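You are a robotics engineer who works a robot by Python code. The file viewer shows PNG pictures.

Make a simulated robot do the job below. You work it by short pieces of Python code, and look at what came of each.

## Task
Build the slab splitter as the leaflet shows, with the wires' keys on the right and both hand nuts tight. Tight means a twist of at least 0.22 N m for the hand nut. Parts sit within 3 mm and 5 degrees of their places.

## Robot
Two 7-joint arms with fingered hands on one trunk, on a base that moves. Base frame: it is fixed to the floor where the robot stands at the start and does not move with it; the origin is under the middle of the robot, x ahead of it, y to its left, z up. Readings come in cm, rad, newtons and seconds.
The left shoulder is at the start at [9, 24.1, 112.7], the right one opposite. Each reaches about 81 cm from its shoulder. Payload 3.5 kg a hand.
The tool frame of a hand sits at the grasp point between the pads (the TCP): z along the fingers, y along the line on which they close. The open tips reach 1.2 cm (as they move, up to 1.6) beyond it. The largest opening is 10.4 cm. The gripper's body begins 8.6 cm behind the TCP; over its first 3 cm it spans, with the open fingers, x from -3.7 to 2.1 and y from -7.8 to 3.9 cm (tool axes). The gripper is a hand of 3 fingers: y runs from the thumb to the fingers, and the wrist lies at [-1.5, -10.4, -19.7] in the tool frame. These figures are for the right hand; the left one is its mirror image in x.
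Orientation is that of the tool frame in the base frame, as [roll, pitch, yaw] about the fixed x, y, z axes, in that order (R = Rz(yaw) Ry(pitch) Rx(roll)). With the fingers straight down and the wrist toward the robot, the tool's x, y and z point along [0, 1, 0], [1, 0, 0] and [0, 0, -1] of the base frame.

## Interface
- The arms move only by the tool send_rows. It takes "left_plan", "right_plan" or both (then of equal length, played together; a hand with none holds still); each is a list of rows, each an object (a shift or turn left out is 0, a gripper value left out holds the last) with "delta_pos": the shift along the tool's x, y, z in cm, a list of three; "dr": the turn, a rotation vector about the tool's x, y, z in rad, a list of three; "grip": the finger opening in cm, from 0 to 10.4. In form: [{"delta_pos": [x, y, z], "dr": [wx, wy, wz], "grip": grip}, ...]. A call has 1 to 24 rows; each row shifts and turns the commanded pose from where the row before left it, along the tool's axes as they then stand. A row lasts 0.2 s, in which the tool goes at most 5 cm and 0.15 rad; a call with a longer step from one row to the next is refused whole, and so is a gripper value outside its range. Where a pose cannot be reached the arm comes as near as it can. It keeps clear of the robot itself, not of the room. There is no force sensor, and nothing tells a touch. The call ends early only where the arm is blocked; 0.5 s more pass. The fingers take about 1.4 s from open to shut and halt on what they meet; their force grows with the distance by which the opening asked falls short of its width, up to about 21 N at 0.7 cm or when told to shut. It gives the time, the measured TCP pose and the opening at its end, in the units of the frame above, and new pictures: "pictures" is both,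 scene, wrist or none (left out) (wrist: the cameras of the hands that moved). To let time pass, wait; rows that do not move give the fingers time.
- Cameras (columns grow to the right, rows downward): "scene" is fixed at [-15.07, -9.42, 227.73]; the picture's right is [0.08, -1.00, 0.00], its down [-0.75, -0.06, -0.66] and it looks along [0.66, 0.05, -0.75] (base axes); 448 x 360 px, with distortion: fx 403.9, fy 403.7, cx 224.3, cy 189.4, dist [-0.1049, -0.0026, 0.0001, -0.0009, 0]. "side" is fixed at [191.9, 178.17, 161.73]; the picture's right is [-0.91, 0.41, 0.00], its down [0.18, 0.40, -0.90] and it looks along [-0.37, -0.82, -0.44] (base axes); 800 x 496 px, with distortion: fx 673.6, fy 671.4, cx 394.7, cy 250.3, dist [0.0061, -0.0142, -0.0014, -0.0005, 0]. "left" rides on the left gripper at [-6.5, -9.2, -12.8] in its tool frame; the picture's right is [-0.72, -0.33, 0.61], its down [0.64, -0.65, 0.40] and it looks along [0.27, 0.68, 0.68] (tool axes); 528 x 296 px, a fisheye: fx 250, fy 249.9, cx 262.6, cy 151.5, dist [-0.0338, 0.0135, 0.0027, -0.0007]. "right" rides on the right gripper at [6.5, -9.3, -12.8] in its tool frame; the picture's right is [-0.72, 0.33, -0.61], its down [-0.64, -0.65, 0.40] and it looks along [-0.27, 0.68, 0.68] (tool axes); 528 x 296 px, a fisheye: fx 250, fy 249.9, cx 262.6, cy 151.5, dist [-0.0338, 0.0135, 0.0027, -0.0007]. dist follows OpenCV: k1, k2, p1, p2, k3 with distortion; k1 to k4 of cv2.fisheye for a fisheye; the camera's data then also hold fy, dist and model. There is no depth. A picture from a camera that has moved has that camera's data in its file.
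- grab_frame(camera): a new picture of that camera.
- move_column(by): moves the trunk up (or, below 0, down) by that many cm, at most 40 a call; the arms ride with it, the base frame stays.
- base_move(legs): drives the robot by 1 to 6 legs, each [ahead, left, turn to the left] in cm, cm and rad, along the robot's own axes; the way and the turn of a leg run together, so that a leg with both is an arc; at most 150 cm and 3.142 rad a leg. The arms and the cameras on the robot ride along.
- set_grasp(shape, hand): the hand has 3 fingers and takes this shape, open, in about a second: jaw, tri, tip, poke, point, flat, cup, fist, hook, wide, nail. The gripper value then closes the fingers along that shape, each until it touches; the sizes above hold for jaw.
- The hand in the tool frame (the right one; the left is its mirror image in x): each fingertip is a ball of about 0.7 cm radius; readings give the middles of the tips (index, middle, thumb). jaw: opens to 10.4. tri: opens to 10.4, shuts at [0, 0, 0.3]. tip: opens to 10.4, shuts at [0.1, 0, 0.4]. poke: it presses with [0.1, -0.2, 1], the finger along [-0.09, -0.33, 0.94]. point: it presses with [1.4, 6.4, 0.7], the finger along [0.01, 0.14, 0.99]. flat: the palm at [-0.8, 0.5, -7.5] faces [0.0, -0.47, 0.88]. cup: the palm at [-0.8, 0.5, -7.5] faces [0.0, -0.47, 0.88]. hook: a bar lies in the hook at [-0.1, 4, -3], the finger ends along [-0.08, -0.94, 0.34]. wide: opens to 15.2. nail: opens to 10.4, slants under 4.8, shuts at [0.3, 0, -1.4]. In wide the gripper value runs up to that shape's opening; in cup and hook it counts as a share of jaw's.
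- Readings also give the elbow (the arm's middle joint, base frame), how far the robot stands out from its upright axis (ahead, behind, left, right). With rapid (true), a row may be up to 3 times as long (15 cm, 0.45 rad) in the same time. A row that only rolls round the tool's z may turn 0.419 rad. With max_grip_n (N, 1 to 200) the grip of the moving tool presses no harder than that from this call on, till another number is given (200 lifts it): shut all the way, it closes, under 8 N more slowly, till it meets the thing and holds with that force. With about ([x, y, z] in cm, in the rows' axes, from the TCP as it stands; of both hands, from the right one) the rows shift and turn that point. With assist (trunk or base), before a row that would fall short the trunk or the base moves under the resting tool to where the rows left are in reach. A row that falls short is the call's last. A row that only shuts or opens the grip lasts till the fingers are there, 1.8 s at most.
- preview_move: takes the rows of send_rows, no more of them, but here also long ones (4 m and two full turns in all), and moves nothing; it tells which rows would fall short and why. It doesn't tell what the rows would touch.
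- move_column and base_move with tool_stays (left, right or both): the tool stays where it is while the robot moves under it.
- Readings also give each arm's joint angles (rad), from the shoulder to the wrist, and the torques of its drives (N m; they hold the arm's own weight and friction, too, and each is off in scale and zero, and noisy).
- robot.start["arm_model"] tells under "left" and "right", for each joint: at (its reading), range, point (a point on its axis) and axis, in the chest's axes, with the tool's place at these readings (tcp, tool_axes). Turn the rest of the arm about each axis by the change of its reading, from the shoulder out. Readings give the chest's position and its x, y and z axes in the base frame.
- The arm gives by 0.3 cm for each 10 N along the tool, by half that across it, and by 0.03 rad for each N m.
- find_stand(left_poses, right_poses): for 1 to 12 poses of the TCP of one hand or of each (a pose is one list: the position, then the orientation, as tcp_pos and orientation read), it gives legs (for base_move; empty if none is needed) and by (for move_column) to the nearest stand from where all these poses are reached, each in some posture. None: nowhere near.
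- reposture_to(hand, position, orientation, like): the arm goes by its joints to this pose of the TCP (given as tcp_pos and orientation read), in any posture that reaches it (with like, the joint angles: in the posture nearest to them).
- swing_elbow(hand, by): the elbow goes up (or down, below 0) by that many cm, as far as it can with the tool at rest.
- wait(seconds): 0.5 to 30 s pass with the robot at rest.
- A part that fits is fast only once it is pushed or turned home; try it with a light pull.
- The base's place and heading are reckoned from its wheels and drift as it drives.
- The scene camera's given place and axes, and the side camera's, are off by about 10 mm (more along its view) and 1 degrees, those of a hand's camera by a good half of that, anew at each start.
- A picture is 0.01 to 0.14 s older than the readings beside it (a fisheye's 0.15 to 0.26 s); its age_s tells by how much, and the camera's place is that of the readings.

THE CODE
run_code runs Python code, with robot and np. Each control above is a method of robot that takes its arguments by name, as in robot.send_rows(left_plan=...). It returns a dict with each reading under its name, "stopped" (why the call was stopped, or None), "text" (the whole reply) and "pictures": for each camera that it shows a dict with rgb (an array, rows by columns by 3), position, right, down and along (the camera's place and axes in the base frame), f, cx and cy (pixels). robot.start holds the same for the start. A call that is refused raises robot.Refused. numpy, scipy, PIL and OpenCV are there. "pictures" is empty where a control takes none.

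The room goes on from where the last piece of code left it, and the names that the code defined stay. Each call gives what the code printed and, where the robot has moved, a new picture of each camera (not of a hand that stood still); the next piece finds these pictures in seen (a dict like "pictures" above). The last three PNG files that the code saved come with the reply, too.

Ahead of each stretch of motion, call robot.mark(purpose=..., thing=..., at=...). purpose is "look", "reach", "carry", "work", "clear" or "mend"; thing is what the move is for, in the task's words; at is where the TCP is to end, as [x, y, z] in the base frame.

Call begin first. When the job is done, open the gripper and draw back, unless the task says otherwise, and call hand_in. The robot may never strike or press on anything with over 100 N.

Request:
begin()

```text
The code runs in /workdir/runs/start0.
time_s: 0.0
left_tcp_pos: [52.1, 2.96, 121.82]
left_orientation: [-3.141, 0.0, 1.568]
left_opening: 10.33
left_shape: jaw
left_fingertips: [[-0.54, 5.74, 0.37], [1.16, 5.9, 0.39], [-0.01, -5.92, 0.22]]
left_joint angles: [2.115, 0.148, -1.007, 1.419, 1.164, -2.011, 1.094]
left_joint torques: [14.75, 1.8, 4.89, -0.81, -0.46, 0.14, 0.11]
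left_elbow: [36.83, 26.05, 124.81]
right_tcp_pos: [43.19, -34.99, 108.03]
right_orientation: [-3.141, -0.001, 1.569]
right_opening: 10.37
right_shape: jaw
right_fingertips: [[0.57, 5.7, 0.28], [-1.19, 5.97, 0.38], [0.05, -5.88, 0.21]]
right_joint angles: [1.169, 1.244, -0.248, 2.232, 1.379, -1.833, 0.73]
right_joint torques: [6.53, 3.69, 4.05, -1.51, -0.34, 0.71, -0.07]
right_elbow: [19.1, -52.37, 109.26]
trunk travel left (down, up): [-22.5, 52.9]
robot x, y, heading: [-0.19, 0.17, -0.003]
stands out: [59.7, 24.0, 33.3, 59.9]
chest position: [6.96, -0.02, 113.16]
chest axes: [[0.9807, 0.0, -0.1953], [0.0, 1.0, 0.0], [0.1953, 0.0, 0.9807]]
at 0 s; pictures: scene, right, left, side
```

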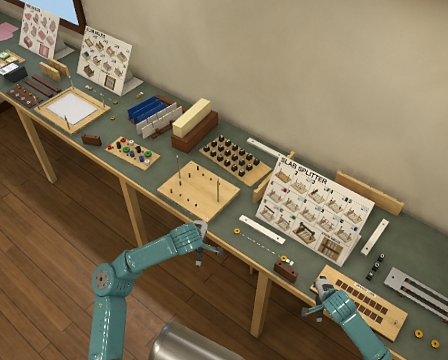

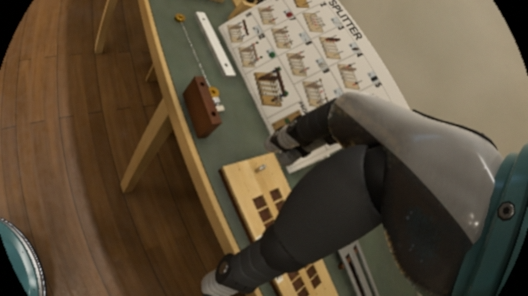

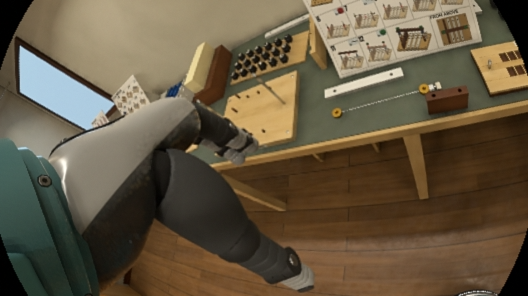

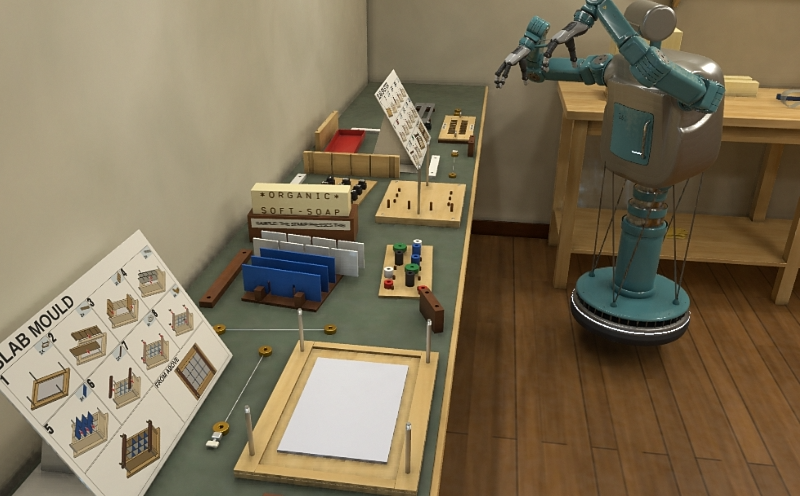

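```python
import numpy as np, cv2, json
from PIL import Image
print(robot.start.keys())
for k,v in robot.start.items():
    if k not in ('pictures','text'): print(k, v)
P=robot.start['pictures']
for c in P:
    print(c,{k:v for k,v in P[c].items() if k!='rgb'})
def save(img,name,box=None,s=1):
    if box is not None:
        x0,y0,x1,y1=box; img=img[y0:y1,x0:x1]
    img=cv2.resize(img,None,fx=s,fy=s,interpolation=cv2.INTER_CUBIC)
    Image.fromarray(img).save(name)
save(P['scene']['rgb'],'a.png',(140,90,448,360),4)
save(P['side']['rgb'],'b.png',(230,60,520,340),4)
```

```text
dict_keys(['stopped', 'text', 'time_s', 'left_tcp_pos', 'left_orientation', 'left_opening', 'left_shape', 'left_fingertips', 'left_joint angles', 'left_joint torques', 'left_elbow', 'right_tcp_pos', 'right_orientation', 'right_opening', 'right_shape', 'right_fingertips', 'right_joint angles', 'right_joint torques', 'right_elbow', 'trunk travel left (down, up)', 'robot x, y, heading', 'stands out', 'chest position', 'chest axes', 'pictures', 'arm_model'])
stopped None
time_s 0.0
left_tcp_pos [52.1, 2.96, 121.82]
left_orientation [-3.141, 0.0, 1.568]
left_opening 10.33
left_shape jaw
left_fingertips [[-0.54, 5.74, 0.37], [1.16, 5.9, 0.39], [-0.01, -5.92, 0.22]]
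left_joint angles [2.115, 0.148, -1.007, 1.419, 1.164, -2.011, 1.094]
left_joint torques [14.75, 1.8, 4.89, -0.81, -0.46, 0.14, 0.11]
left_elbow [36.83, 26.05, 124.81]
right_tcp_pos [43.19, -34.99, 108.03]
right_orientation [-3.141, -0.001, 1.569]
right_opening 10.37
right_shape jaw
right_fingertips [[0.57, 5.7, 0.28], [-1.19, 5.97, 0.38], [0.05, -5.88, 0.21]]
right_joint angles [1.169, 1.244, -0.248, 2.232, 1.379, -1.833, 0.73]
right_joint torques [6.53, 3.69, 4.05, -1.51, -0.34, 0.71, -0.07]
right_elbow [19.1, -52.37, 109.26]
trunk travel left (down, up) [-22.5, 52.9]
robot x, y, heading [-0.19, 0.17, -0.003]
stands out [59.7, 24.0, 33.3, 59.9]
chest position [6.96, -0.02, 113.16]
chest axes [[0.9807, 0.0, -0.1953], [0.0, 1.0, 0.0], [0.1953, 0.0, 0.9807]]
arm_model {'left': {'at': [2.11482, 0.14748, -1.00705, 1.4193, 1.16344, -2.0101, 1.09432], 'range': [[-1.15192, 2.96706], [-0.40143, 2.56563], [-2.56563, 2.56563], [0.03491, 2.51327], [-2.86234, 2.86234], [-2.00713, 2.00713], [-3.00197, 3.00197]], 'point': [[2.0, 17.35, 0.0], [2.0, 24.05, 0.0], [9.66, 25.38, 4.63], [27.04, 26.08, 16.94], [29.15, 19.7, 23.45], [28.38, 4.47, 34.67], [32.49, 4.47, 31.01]], 'axis': [[0.0, -1.0, 0.0], [-0.5177, 0.0, 0.8556], [-0.8463, -0.147, -0.512], [0.5047, -0.5285, -0.6826], [0.0406, 0.8043, -0.5928], [-0.5918, -0.4587, -0.6629], [-0.7459, -0.0002, 0.6661]], 'slides': [False, False, False, False, False, False, False], 'tcp': [42.47, 2.96, 17.36], 'tool_axes': [[-0.0002, 1.0, 0.0], [0.9808, 0.0002, 0.1949], [0.1949, 0.0001, -0.9808]]}, 'right': {'at': [1.16902, 1.2439, -0.24714, 2.2328, 1.37933, -1.83294, 0.72955], 'range': [[-1.15192, 2.96706], [-0.40143, 2.56563], [-2.56563, 2.56563], [0.03491, 2.51327], [-2.86234, 2.86234], [-2.00713, 2.00713], [-3.00197, 3.00197]], 'point': [[2.0, -17.35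, 0.0], [2.0, -24.05, 0.0], [4.67, -32.62, -1.14], [12.62, -52.39, -1.48], [16.88, -48.66, 5.97], [22.28, -36.46, 19.4], [26.39, -36.46, 15.74]], 'axis': [[0.0, -1.0, 0.0], [-0.391, 0.0, -0.9204], [0.2955, -0.947, -0.1256], [-0.7495, -0.3113, 0.5842], [0.2855, 0.6441, 0.7096], [0.4437, -0.7451, 0.4979], [0.7464, -0.0002, -0.6655]], 'slides': [False, False, False, False, False, False, False], 'tcp': [36.38, -34.96, 2.1], 'tool_axes': [[-0.0001, 1.0, -0.0004], [0.9807, 0.0002, 0.1956], [0.1956, -0.0004, -0.9807]]}}
scene {'position': array([-15.07,  -9.42, 227.73]), 'right': array([ 0.0828, -0.9966,  0.    ]), 'down': array([-0.7501, -0.0623, -0.6584]), 'along': array([ 0.6562,  0.0545, -0.7527]), 'f': 403.9, 'cx': 224.3, 'cy': 189.4, 'fy': 403.7, 'dist': array([-1.049e-01, -2.600e-03,  1.000e-04, -9.000e-04,  0.000e+00]), 'model': 'radial', 'age_s': 0.099}
right {'position': array([ 33.8 , -28.59, 120.9 ]), 'right': array([ 0.3255, -0.7197,  0.6132]), 'down': array([-0.6528, -0.6403, -0.4049]), 'along': array([ 0.6841, -0.2685, -0.6782]), 'f': 250.0, 'cx': 262.6, 'cy': 151.5, 'fy': 249.9, 'dist': array([-0.0338,  0.0135,  0.0027, -0.0007]), 'model': 'fisheye', 'age_s': 0.253}
left {'position': array([ 42.95,  -3.53, 134.58]), 'right': array([-0.3254, -0.7187, -0.6145]), 'down': array([-0.653 ,  0.6409, -0.4036]), 'along': array([ 0.6838,  0.27  , -0.6779]), 'f': 250.0, 'cx': 262.6, 'cy': 151.5, 'fy': 249.9, 'dist': array([-0.0338,  0.0135,  0.0027, -0.0007]), 'model': 'fisheye', 'age_s': 0.217}
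side {'position': array([191.9 , 178.17, 161.73]), 'right': array([-0.9122,  0.4098,  0.    ]), 'down': array([ 0.1788,  0.3979, -0.8998]), 'along': array([-0.3688, -0.8208, -0.4362]), 'f': 673.6, 'cx': 394.7, 'cy': 250.3, 'fy': 671.4, 'dist': array([ 0.0061, -0.0142, -0.0014, -0.0005,  0.    ]), 'model': 'radial', 'age_s': 0.099}
at 0 s; pictures: a.png, b.png
```

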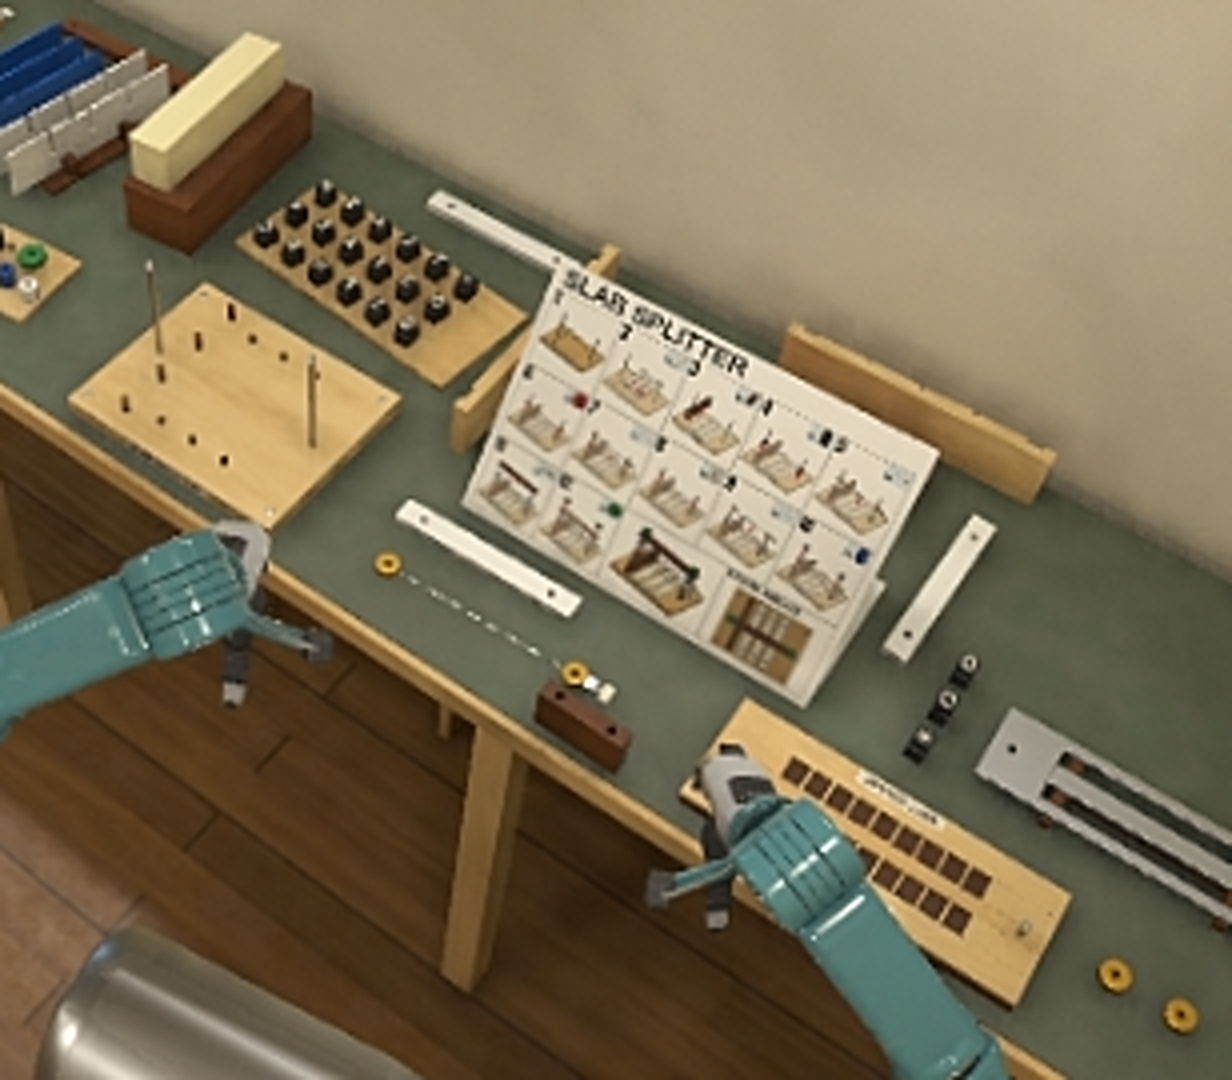

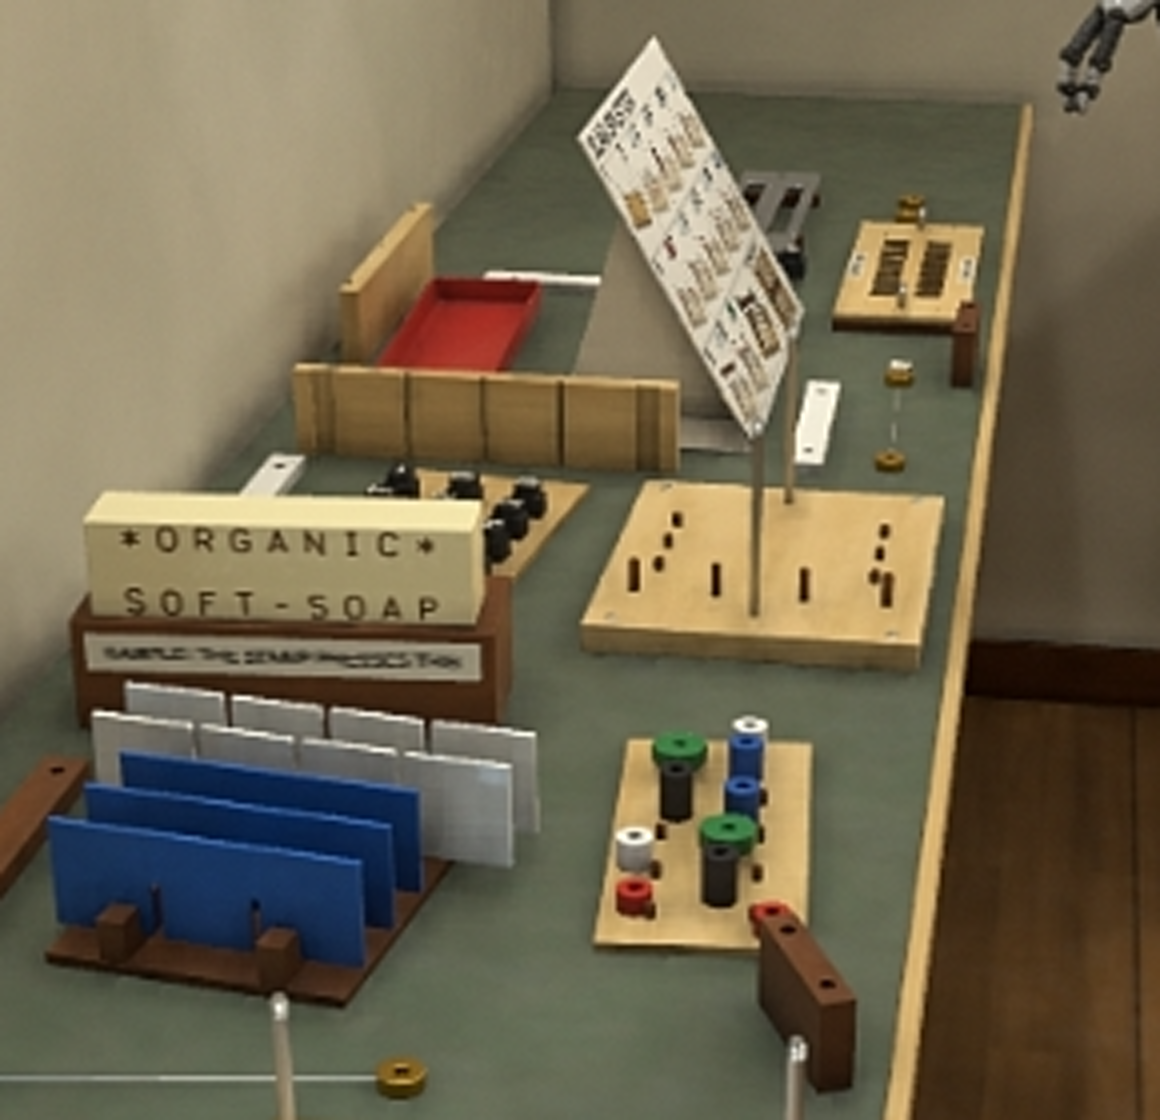

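```python
def grab(cam,n=6):
    fr=[]
    for i in range(n):
        r=robot.grab_frame(camera=cam)
        p=r['pictures'][cam]
        fr.append(p['rgb'].astype(np.float32))
    p=dict(p); p['rgb']=np.clip(np.mean(fr,0)+.5,0,255).astype(np.uint8); p['std']=np.std(fr,0).mean()
    return p
S={c:grab(c,8) for c in ['scene','side','left','right']}
for c in S: print(c,S[c]['std'])
r=robot.grab_frame(camera='scene'); print(r.keys()); print(r['text'])
save(S['scene']['rgb'],'a.png',(250,150,385,272),9)
save(S['right']['rgb'],'b.png',(160,0,420,180),5)
save(S['left']['rgb'],'c.png',(200,0,528,160),4)
```

```text
scene 0.70994645
side 0.7116391
left 3.9308295
right 3.996418
dict_keys(['stopped', 'text', 'taken', 'pictures'])
taken
at 0 s; pictures: a.png, b.png, c.png
```

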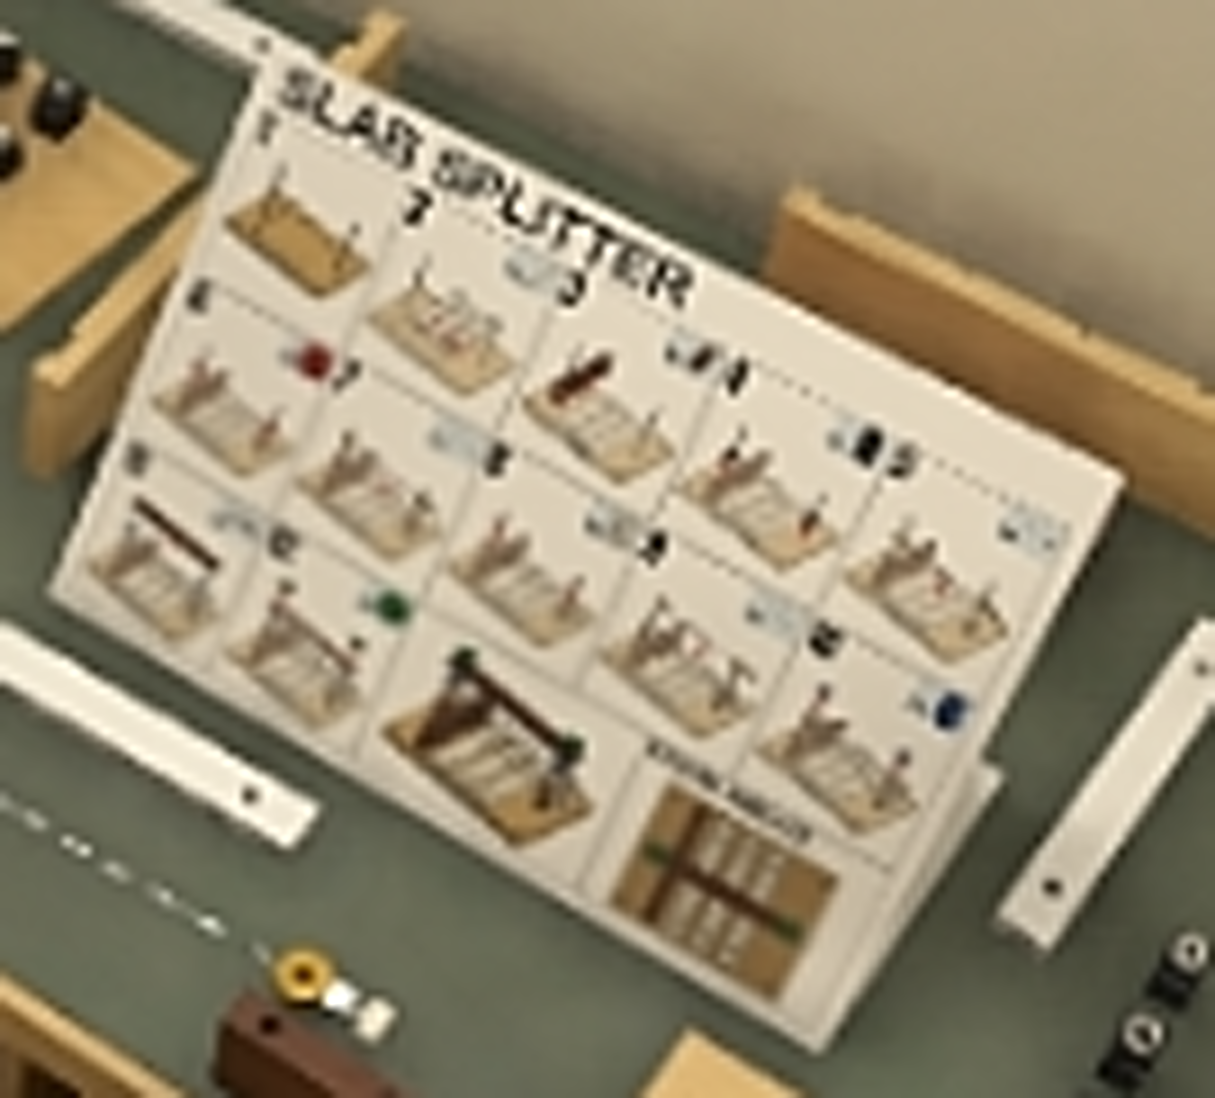

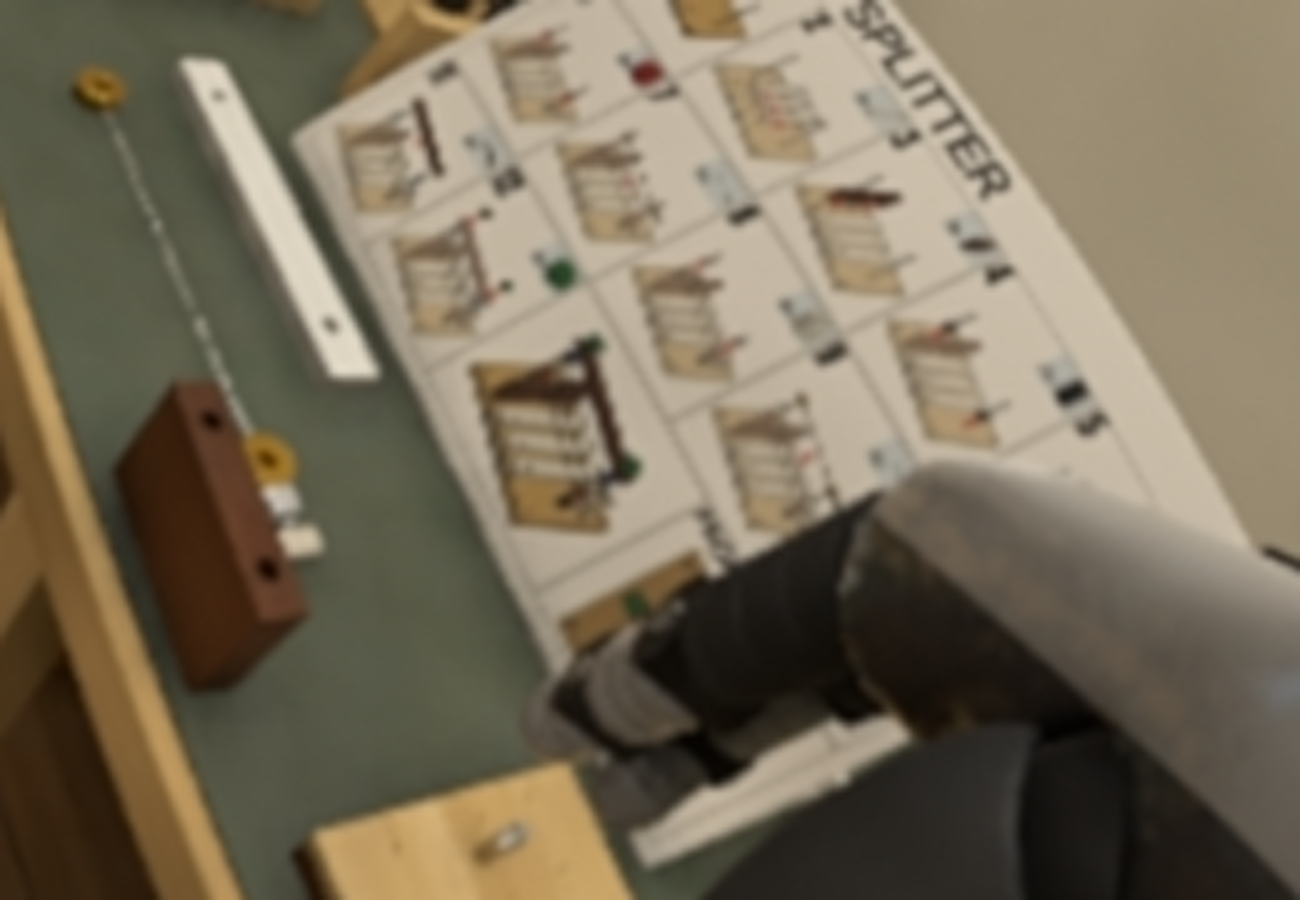

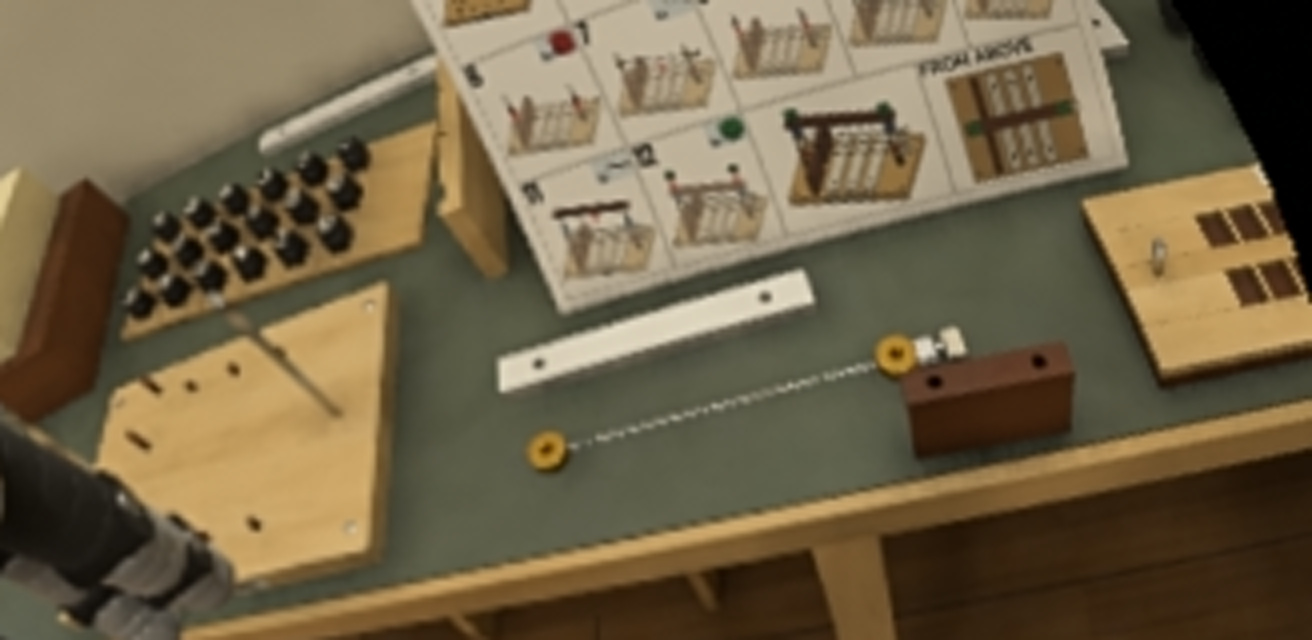

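```python
save(S['scene']['rgb'],'a.png',(0,10,230,220),6)
save(S['side']['rgb'],'b.png',(170,200,480,496),4)
save(S['side']['rgb'],'c.png',(350,160,480,340),7)
```

```text
at 0 s; pictures: a.png, b.png, c.png
```

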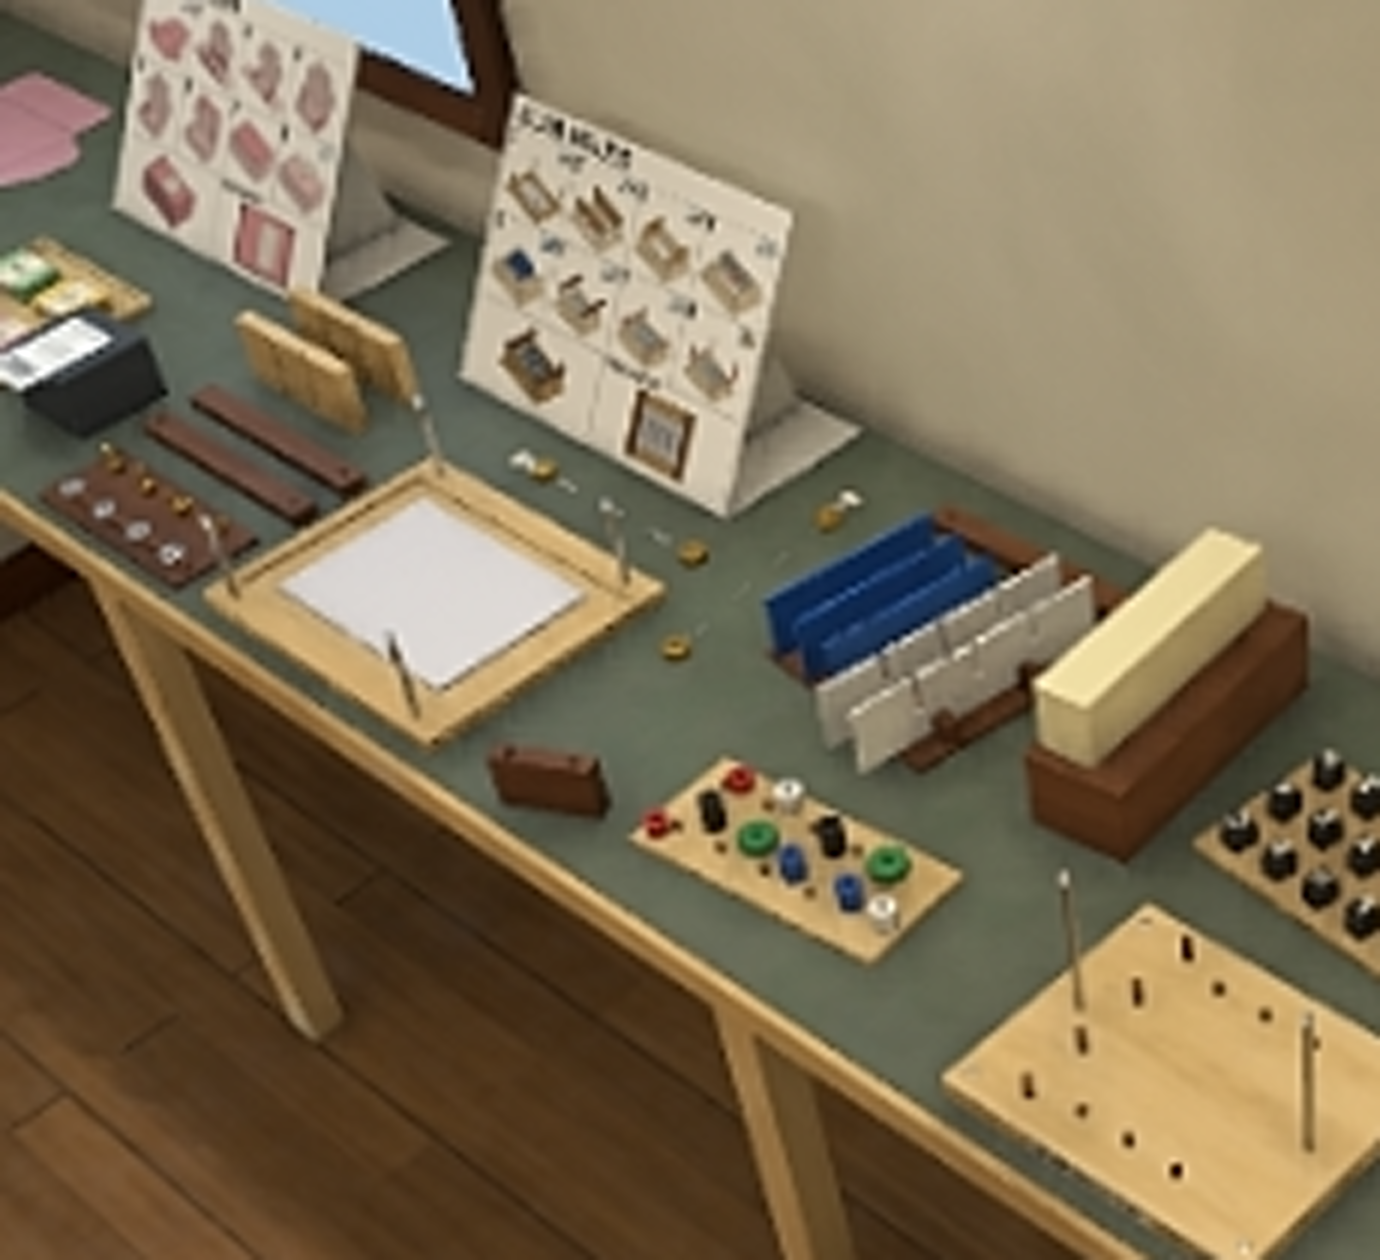

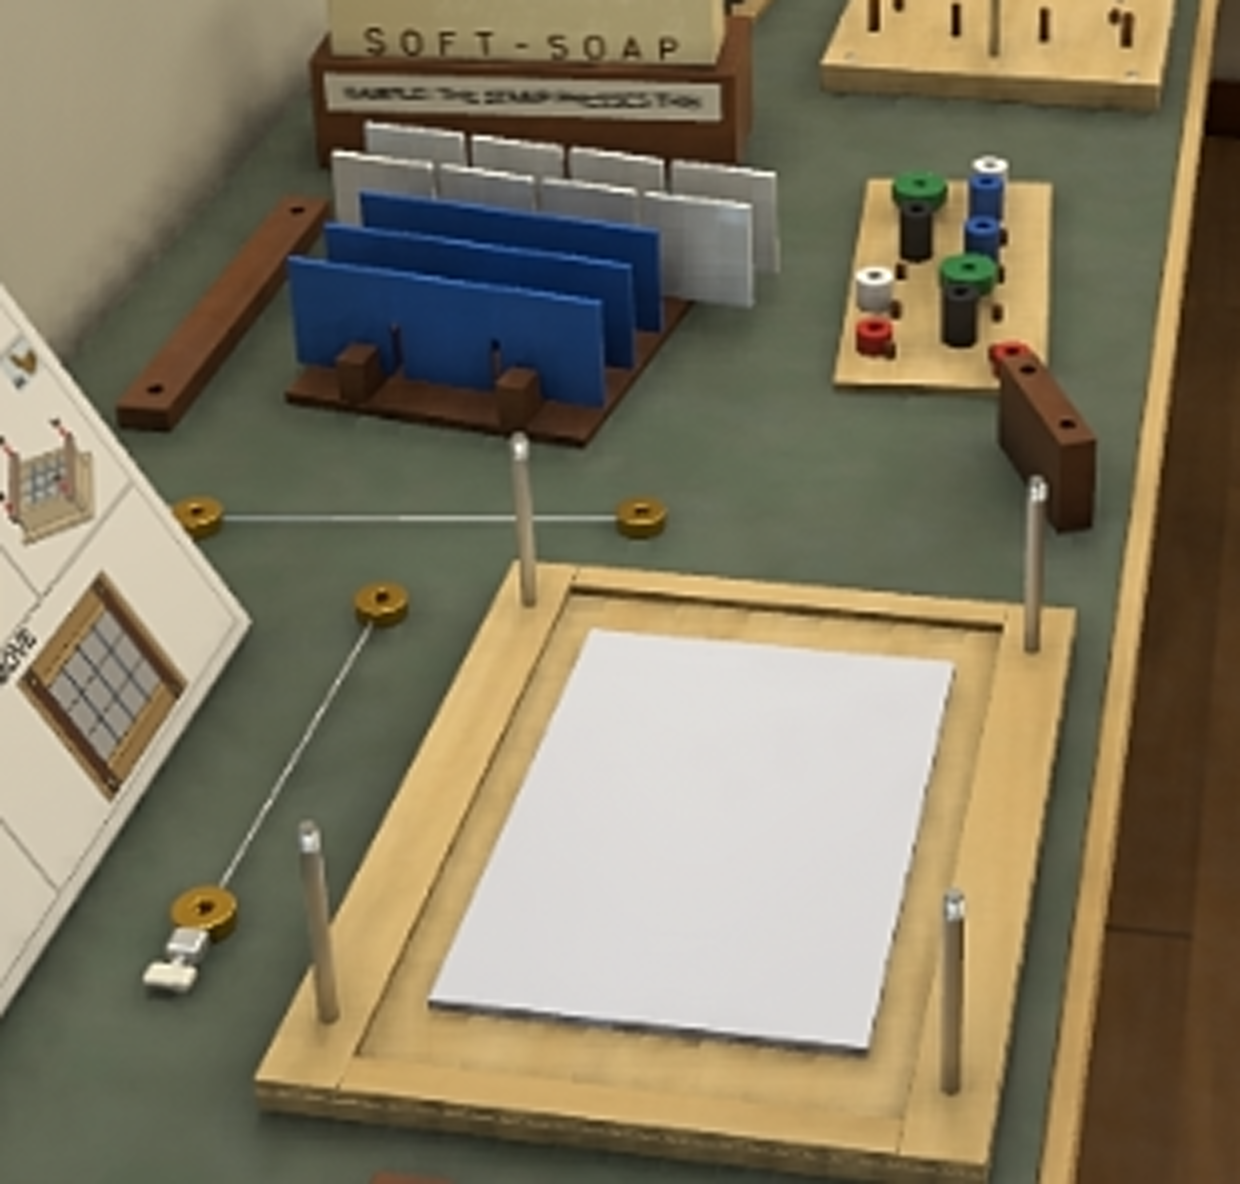

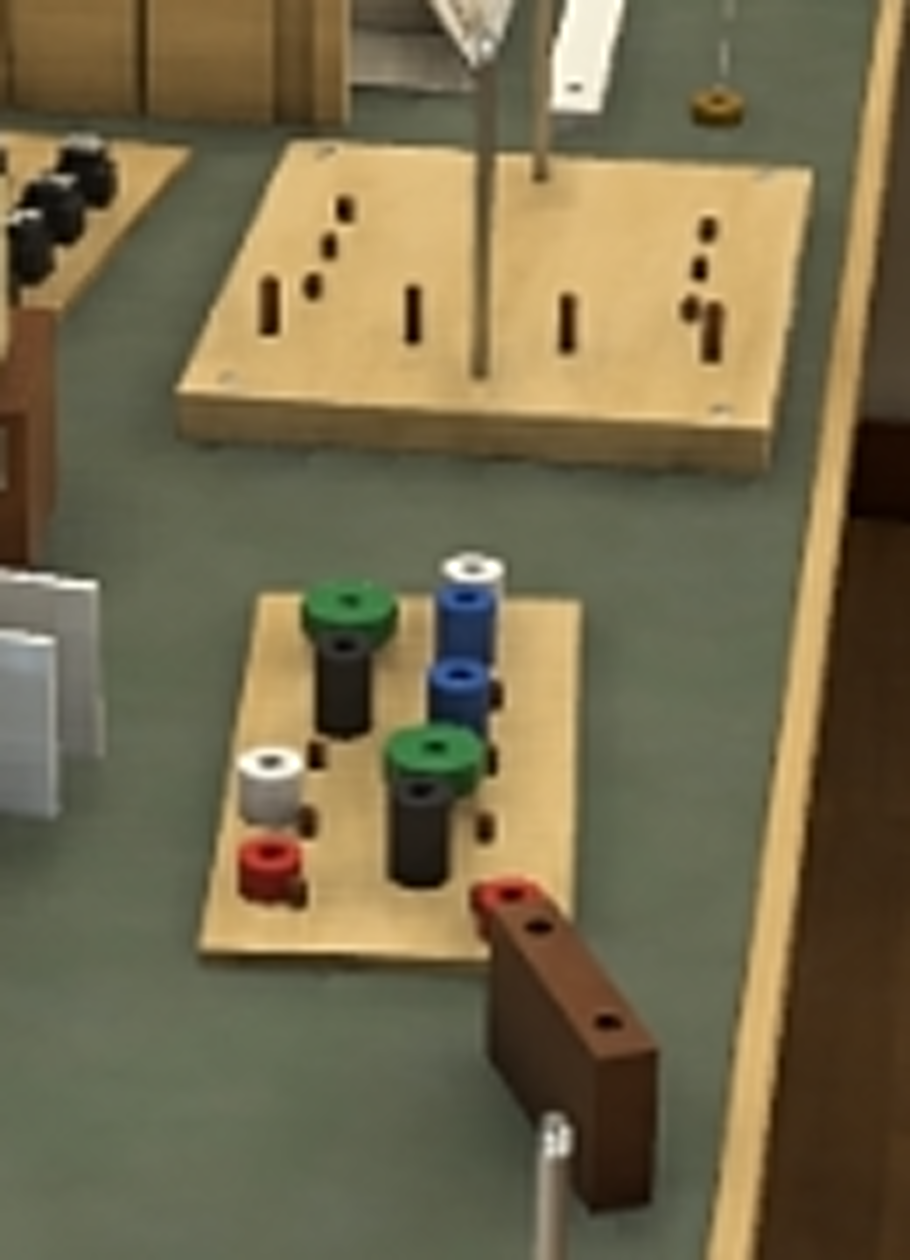

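```python
from scipy.spatial.transform import Rotation as Rot
from scipy.optimize import least_squares
np.set_printoptions(precision=3,suppress=True,linewidth=160)
def camR(p):
    R=np.stack([p['right'],p['down'],p['along']],1).astype(float)
    U,_,Vt=np.linalg.svd(R); return U@Vt
def Kmat(p): return np.array([[p['f'],0,p['cx']],[0,p['fy'],p['cy']],[0,0,1.]])
def proj(p,X):
    X=np.atleast_2d(np.asarray(X,float)); Xc=(X-p['position'])@camR(p)
    d=p['dist']
    if p['model']=='fisheye':
        r=np.hypot(Xc[:,0],Xc[:,1]); th=np.arctan2(r,Xc[:,2])
        td=th*(1+d[0]*th**2+d[1]*th**4+d[2]*th**6+d[3]*th**8)
        s=td/np.maximum(r,1e-9); x=Xc[:,0]*s; y=Xc[:,1]*s
    else:
        a=Xc[:,0]/Xc[:,2]; b=Xc[:,1]/Xc[:,2]; r2=a*a+b*b
        k=1+d[0]*r2+d[1]*r2**2+d[4]*r2**3
        x=a*k+2*d[2]*a*b+d[3]*(r2+2*a*a); y=b*k+d[2]*(r2+2*b*b)+2*d[3]*a*b
    return np.stack([p['f']*x+p['cx'],p['fy']*y+p['cy']],1)
def ray(p,uv):
    uv=np.atleast_2d(np.asarray(uv,float)); d=p['dist']
    x=(uv[:,0]-p['cx'])/p['f']; y=(uv[:,1]-p['cy'])/p['fy']
    if p['model']=='fisheye':
        td=np.hypot(x,y); th=td.copy()
        for i in range(20):
            th=th-(th*(1+d[0]*th**2+d[1]*th**4+d[2]*th**6+d[3]*th**8)-td)/(1+3*d[0]*th**2+5*d[1]*th**4+7*d[2]*th**6+9*d[3]*th**8)
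        s=np.sin(th)/np.maximum(td,1e-9); v=np.stack([x*s,y*s,np.cos(th)],1)
    else:
        a,b=x.copy(),y.copy()
        for i in range(30):
            r2=a*a+b*b; k=1+d[0]*r2+d[1]*r2**2+d[4]*r2**3
            a,b=(x-2*d[2]*a*b-d[3]*(r2+2*a*a))/k,(y-d[2]*(r2+2*b*b)-2*d[3]*a*b)/k
        v=np.stack([a,b,np.ones_like(a)],1); v/=np.linalg.norm(v,axis=1)[:,None]
    return v@camR(p).T
def onz(p,uv,z):
    v=ray(p,uv); t=(z-p['position'][2])/v[:,2]; return p['position']+v*t[:,None]
def tri(obs):
    A=np.zeros((3,3)); b=np.zeros(3)
    for p,uv in obs:
        v=ray(p,uv)[0]; M=np.eye(3)-np.outer(v,v); A+=M; b+=M@p['position']
    X=np.linalg.solve(A,b)
    return X,[np.round(proj(p,X)[0]-np.array(uv),1) for p,uv in obs]
def px(u,v,x0,y0,s): return ((u+.5)/s-.5+x0,(v+.5)/s-.5+y0)
sc=lambda u,v: px(u,v,140,90,4); sc2=lambda u,v: px(u,v,0,10,6)
sd=lambda u,v: px(u,v,230,60,4); sd2=lambda u,v: px(u,v,170,200,4); sd3=lambda u,v: px(u,v,350,160,7)
lf=lambda u,v: px(u,v,200,0,4); rt=lambda u,v: px(u,v,160,0,5)
pts={
'eyeA_L':[('scene',sc(387,564)),('side',sd3(717,102)),('left',lf(546,450)),('right',rt(100,87))],
'eyeA_R':[('scene',sc(574,672)),('left',lf(896,353)),('right',rt(270,459))],
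'rodR_b':[('scene',sc(313,447)),('side',sd3(541,179)),('left',lf(338,413))],
'rodL_b':[('scene',sc2(1078,1008)),('side',sd3(481,377))],
'rodL_t':[('scene',sc2(1064,877)),('side',sd3(484,45))],
'brd_FL':[('scene',sc2(942,1079)),('side',sd3(770,427))],
'brd_BL':[('scene',sc2(1150,903)),('side',sd3(178,390))],
'brd_BR':[('scene',sc(403,398)),('side',sd3(290,141)),('left',lf(387,282))],
'brd_FR':[('scene',sc(270,527)),('side',sd3(813,170)),('left',lf(370,553))],
'eyeB_near':[('scene',sc2(676,646)),('side',sd2(641,512))],
'eyeB_far':[('scene',sc2(830,515)),('side',sd2(198,512))],
'eyeC_r':[('scene',sc2(692,550)),('side',sd2(381,599))],
'eyeC_l':[('scene',sc2(542,467)),('side',sd2(204,907))],
'green1':[('scene',sc2(887,859)),('side',sd3(350,601))],
'green2':[('scene',sc2(757,834)),('side',sd3(436,747))],
'fenceA_h1':[('scene',sc(560,695)),('left',lf(934,382)),('right',rt(211,419))],
'fenceA_h2':[('scene',sc(611,729)),('left',lf(1039,361)),('right',rt(268,569))],
'slatA_h1':[('scene',sc(424,519)),('left',lf(538,363)),('right',rt(219,95)),('side',sd3(574,88))],
'slatA_h2':[('scene',sc(551,593)),('left',lf(765,297)),('right',rt(331,325))],
}
for k,o in pts.items():
    X,e=tri([(S[c],uv) for c,uv in o]); print(k,X,e)
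```

```text
eyeA_L [86.037 -6.874 85.883] [array([ 1.5, -0.7]), array([5. , 3.3]), array([-2.2, -2. ]), array([3.1, 0.1])]
eyeA_R [ 72.995 -26.546  85.934] [array([1. , 1.4]), array([-1.7, -0.4]), array([ 0.1, -1.3])]
rodR_b [100.6     2.285  87.495] [array([ 1.8, -1.2]), array([3.7, 2.9]), array([-1.3, -1.6])]
rodL_b [113.518  22.036  88.03 ] [array([ 1.4, -1.7]), array([3.2, 2. ])]
rodL_t [113.767  22.057 102.081] [array([ 1.2, -1.7]), array([2.8, 2. ])]
brd_FL [105.296  31.239  88.03 ] [array([ 1.6, -1.8]), array([3.6, 2. ])]
brd_BL [125.32   18.122  88.11 ] [array([ 0.9, -1.3]), array([2.3, 1.7])]
brd_BR [108.79   -7.338  87.354] [array([ 1.6, -1. ]), array([3. , 2.8]), array([-1.4, -1.3])]
brd_FR [88.605  5.992 87.361] [array([ 1.5, -0.3]), array([4.2, 2.8]), array([-1.9, -3.9])]
eyeB_near [155.825  66.868  87.438] [array([ 0.6, -0.8]), array([2.4, 1.6])]
eyeB_far [176.552  57.287  87.446] [array([ 0.2, -0.4]), array([1.1, 0.9])]
eyeC_r [169.996  69.295  87.654] [array([ 0.4, -0.6]), array([1.9, 1.4])]
eyeC_l [182.238  88.368  87.959] [array([ 0.3, -0.5]), array([1.8, 1.2])]
green1 [127.91   40.47   88.972] [array([ 1.1, -1.3]), array([2.9, 1.8])]
green2 [130.022  52.09   89.007] [array([ 1.1, -1.3]), array([3.2, 1.9])]
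fenceA_h1 [ 67.256 -24.374  90.687] [array([0.4, 1.5]), array([-1.7, -0.7]), array([ 0.8, -1.1])]
fenceA_h2 [ 63.786 -29.39   90.593] [array([0.7, 1.8]), array([-1.7, -0.8]), array([ 0.6, -2. ])]
slatA_h1 [ 92.051 -10.591  86.271] [array([ 1.6, -0.6]), array([-2.4, -1.8]), array([2.3, 0.1]), array([4.3, 3.2])]
slatA_h2 [ 82.516 -24.139  86.164] [array([0.8, 1.1]), array([-1.7, -0.2]), array([ 0. , -0.5])]
at 0 s; pictures: none, as the robot has not moved
```

```python
def adj(p,d):
    q=dict(p); R=Rot.from_rotvec(d[3:]).as_matrix()@camR(p)
    q['position']=np.array(p['position'])+d[:3]; q['right'],q['down'],q['along']=R.T; return q
pts.update({
'mould_a':[('scene',sc2(666,588)),('side',sd2(516,561))],
'mould_b':[('scene',sc2(432,738)),('side',sd2(1075,608))],
'mould_c':[('scene',sc2(204,594)),('side',sd2(990,1165))],
'tray_a':[('scene',sc2(963,875)),('side',sd3(257,593))],
'tray_b':[('scene',sc2(870,961)),('side',sd3(583,600))],
'tray_c':[('scene',sc2(726,757)),('side',sd3(198,950))],
'fenceB_h1':[('scene',sc2(577,764)),('side',sd3(539,927))],
'fenceB_h2':[('scene',sc2(510,752)),('side',sd3(608,1022))],
'leaf_TL':[('scene',px(268,52,250,150,9)),('side',sd(577,137))],
'leaf_TR':[('scene',px(1127,478,250,150,9)),('side',sd(655,36))],
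'leaf_BL':[('scene',px(48,595,250,150,9)),('left',lf(562,312)),('right',rt(292,137))],
'leaf_BR':[('scene',px(820,1055,250,150,9)),('left',lf(1128,167))],
'stamp_c':[('scene',sc(747,699)),('left',lf(1082,201)),('right',rt(569,763))],
'stamp_d':[('scene',sc(1072,895)),('side',sd(862,221))],
'slatC_h':[('scene',sc(451,206))],
})
names=[k for k in pts if len(pts[k])>1]
cams=['scene','side','left','right']
X0=np.array([tri([(S[c],uv) for c,uv in pts[k]])[0] for k in names])
grp={'eye':['eyeA_L','eyeA_R','eyeB_near','eyeB_far','eyeC_r','eyeC_l'],'brd':['brd_FL','brd_BL','brd_BR','brd_FR','rodR_b','rodL_b'],'fen':['fenceA_h1','fenceA_h2','fenceB_h1','fenceB_h2'],'tray':['tray_a','tray_b','tray_c']}
def res(x):
    D=x[:24].reshape(4,6); X=x[24:].reshape(-1,3); C={c:adj(S[c],D[i]) for i,c in enumerate(cams)}
    r=[]
    for i,k in enumerate(names):
        for c,uv in pts[k]: r+=list((proj(C[c],X[i])[0]-uv)/0.4)
    for i,c in enumerate(cams):
        s=1 if i<2 else .5
        r+=list(D[i,:3]/(0.8*s))+list(D[i,3:]/(0.012*s))
    for g in grp.values():
        z=np.array([X[names.index(k),2] for k in g]); r+=list((z-z.mean())/0.05)
    r+=list((X[names.index('rodL_t'),:2]-X[names.index('rodL_b'),:2])/.05)
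    return np.array(r)
o=least_squares(res,np.r_[np.zeros(24),X0.ravel()],loss='soft_l1')
D=o.x[:24].reshape(4,6); XX=dict(zip(names,o.x[24:].reshape(-1,3))); print(D, np.sqrt(np.mean(o.fun**2)))
C0={c:adj(S[c],D[i]) for i,c in enumerate(cams)}
org=(XX['rodL_b']+XX['rodR_b'])/2; org[2]=0
d=XX['brd_FL']+XX['brd_BL']-XX['brd_FR']-XX['brd_BR']; ang=np.arctan2(d[1],d[0])-np.pi/2
print(org,np.degrees(ang))
Rz=lambda a: Rot.from_rotvec([0,0,a]).as_matrix()
toB=lambda X:(np.asarray(X)-org)@Rz(ang)
for k in names: print(k,toB(XX[k]))
print('robot',toB([0,0,0]))
```

```text
[[-0.191  0.199 -0.194 -0.002  0.005 -0.005]
 [ 0.098 -0.024 -0.238 -0.002  0.002 -0.018]
 [-0.203  0.008  0.231 -0.006  0.007  0.002]
 [ 0.236 -0.05  -0.098  0.002  0.002  0.003]] 0.44680920674414637
[104.297  11.722   0.   ] -33.783210236767665
eyeA_L [ -6.819 -27.117  86.914]
eyeA_R [ -5.855 -50.041  86.906]
rodR_b [  0.02  -11.624  88.186]
rodL_b [-0.02  11.624 88.167]
rodL_t [ -0.007  11.625 102.283]
brd_FL [-11.952  14.876  88.158]
brd_BL [11.864 14.764 88.171]
brd_BR [ 11.914 -15.069  88.172]
brd_FR [-12.002 -15.195  88.149]
eyeB_near [11.071 72.297 86.907]
eyeB_far [33.618 75.699 86.904]
eyeC_r [21.724 82.018 86.921]
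eyeC_l [ 21.721 104.795  86.923]
green1 [ 1.963 34.841 88.838]
green2 [-2.556 45.724 88.748]
fenceA_h1 [-11.584 -51.282  91.348]
fenceA_h2 [-11.714 -57.332  91.334]
slatA_h1 [  0.041 -26.945  87.336]
slatA_h2 [  0.544 -42.875  87.109]
mould_a [15.798 78.809 87.645]
mould_b [-11.886  78.892  87.762]
mould_c [-12.087 114.538  87.507]
tray_a [ 6.071 30.321 86.747]
tray_b [-5.951 29.147 86.757]
tray_c [ 3.667 57.179 86.742]
fenceB_h1 [-7.763 62.161 91.326]
fenceB_h2 [-10.39   67.689  91.352]
leaf_TL [ 19.487 -28.484 112.419]
leaf_TR [ 19.692 -70.551 112.865]
leaf_BL [  4.639 -28.639  86.576]
leaf_BR [  5.397 -70.566  85.835]
stamp_c [  1.969 -65.501  87.351]
stamp_d [   1.581 -100.553   88.135]
robot [-80.168 -67.737   0.   ]
at 0 s; pictures: none, as the robot has not moved
```

```python
fromB=lambda X: np.asarray(X)@Rz(ang).T+org
def topview(p,z,ur,vr,s=8,T=None,grid=10,interp=cv2.INTER_CUBIC):
    # image: up = +u, left = +v
    T=T or fromB
    us=np.arange(ur[1],ur[0],-1/s); vs=np.arange(vr[1],vr[0],-1/s)
    U,V=np.meshgrid(us,vs,indexing='ij')
    uv=proj(p,T(np.stack([U.ravel(),V.ravel(),np.full(U.size,z)],1))).reshape(U.shape+(2,)).astype(np.float32)
    im=cv2.remap(p['rgb'],uv[...,0],uv[...,1],interp).copy()
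    if grid:
        for u in np.arange(np.ceil(ur[0]/grid)*grid,ur[1],grid):
            y=int(round((ur[1]-u)*s)); cv2.line(im,(0,y),(12,y),(255,255,0),1); cv2.putText(im,'%g'%round(u,2),(14,y+4),0,0.4,(255,255,0),1)
            for v in np.arange(np.ceil(vr[0]/grid)*grid,vr[1],grid):
                x=int(round((vr[1]-v)*s)); cv2.drawMarker(im,(x,y),(0,255,255),cv2.MARKER_CROSS,5,1)
        for v in np.arange(np.ceil(vr[0]/grid)*grid,vr[1],grid):
            x=int(round((vr[1]-v)*s)); cv2.line(im,(x,0),(x,12),(255,255,0),1); cv2.putText(im,'%g'%round(v,2),(x-10,24),0,0.4,(255,255,0),1)
    return im
save(topview(C0['scene'],86.6,(-25,60),(-110,20),11),'a.png')
save(topview(C0['scene'],86.6,(-25,60),(-10,120),11),'b.png')
save(topview(C0['side'],86.6,(-25,60),(-10,120),11),'c.png')
```

```text
at 0 s; pictures: a.png, b.png, c.png
```

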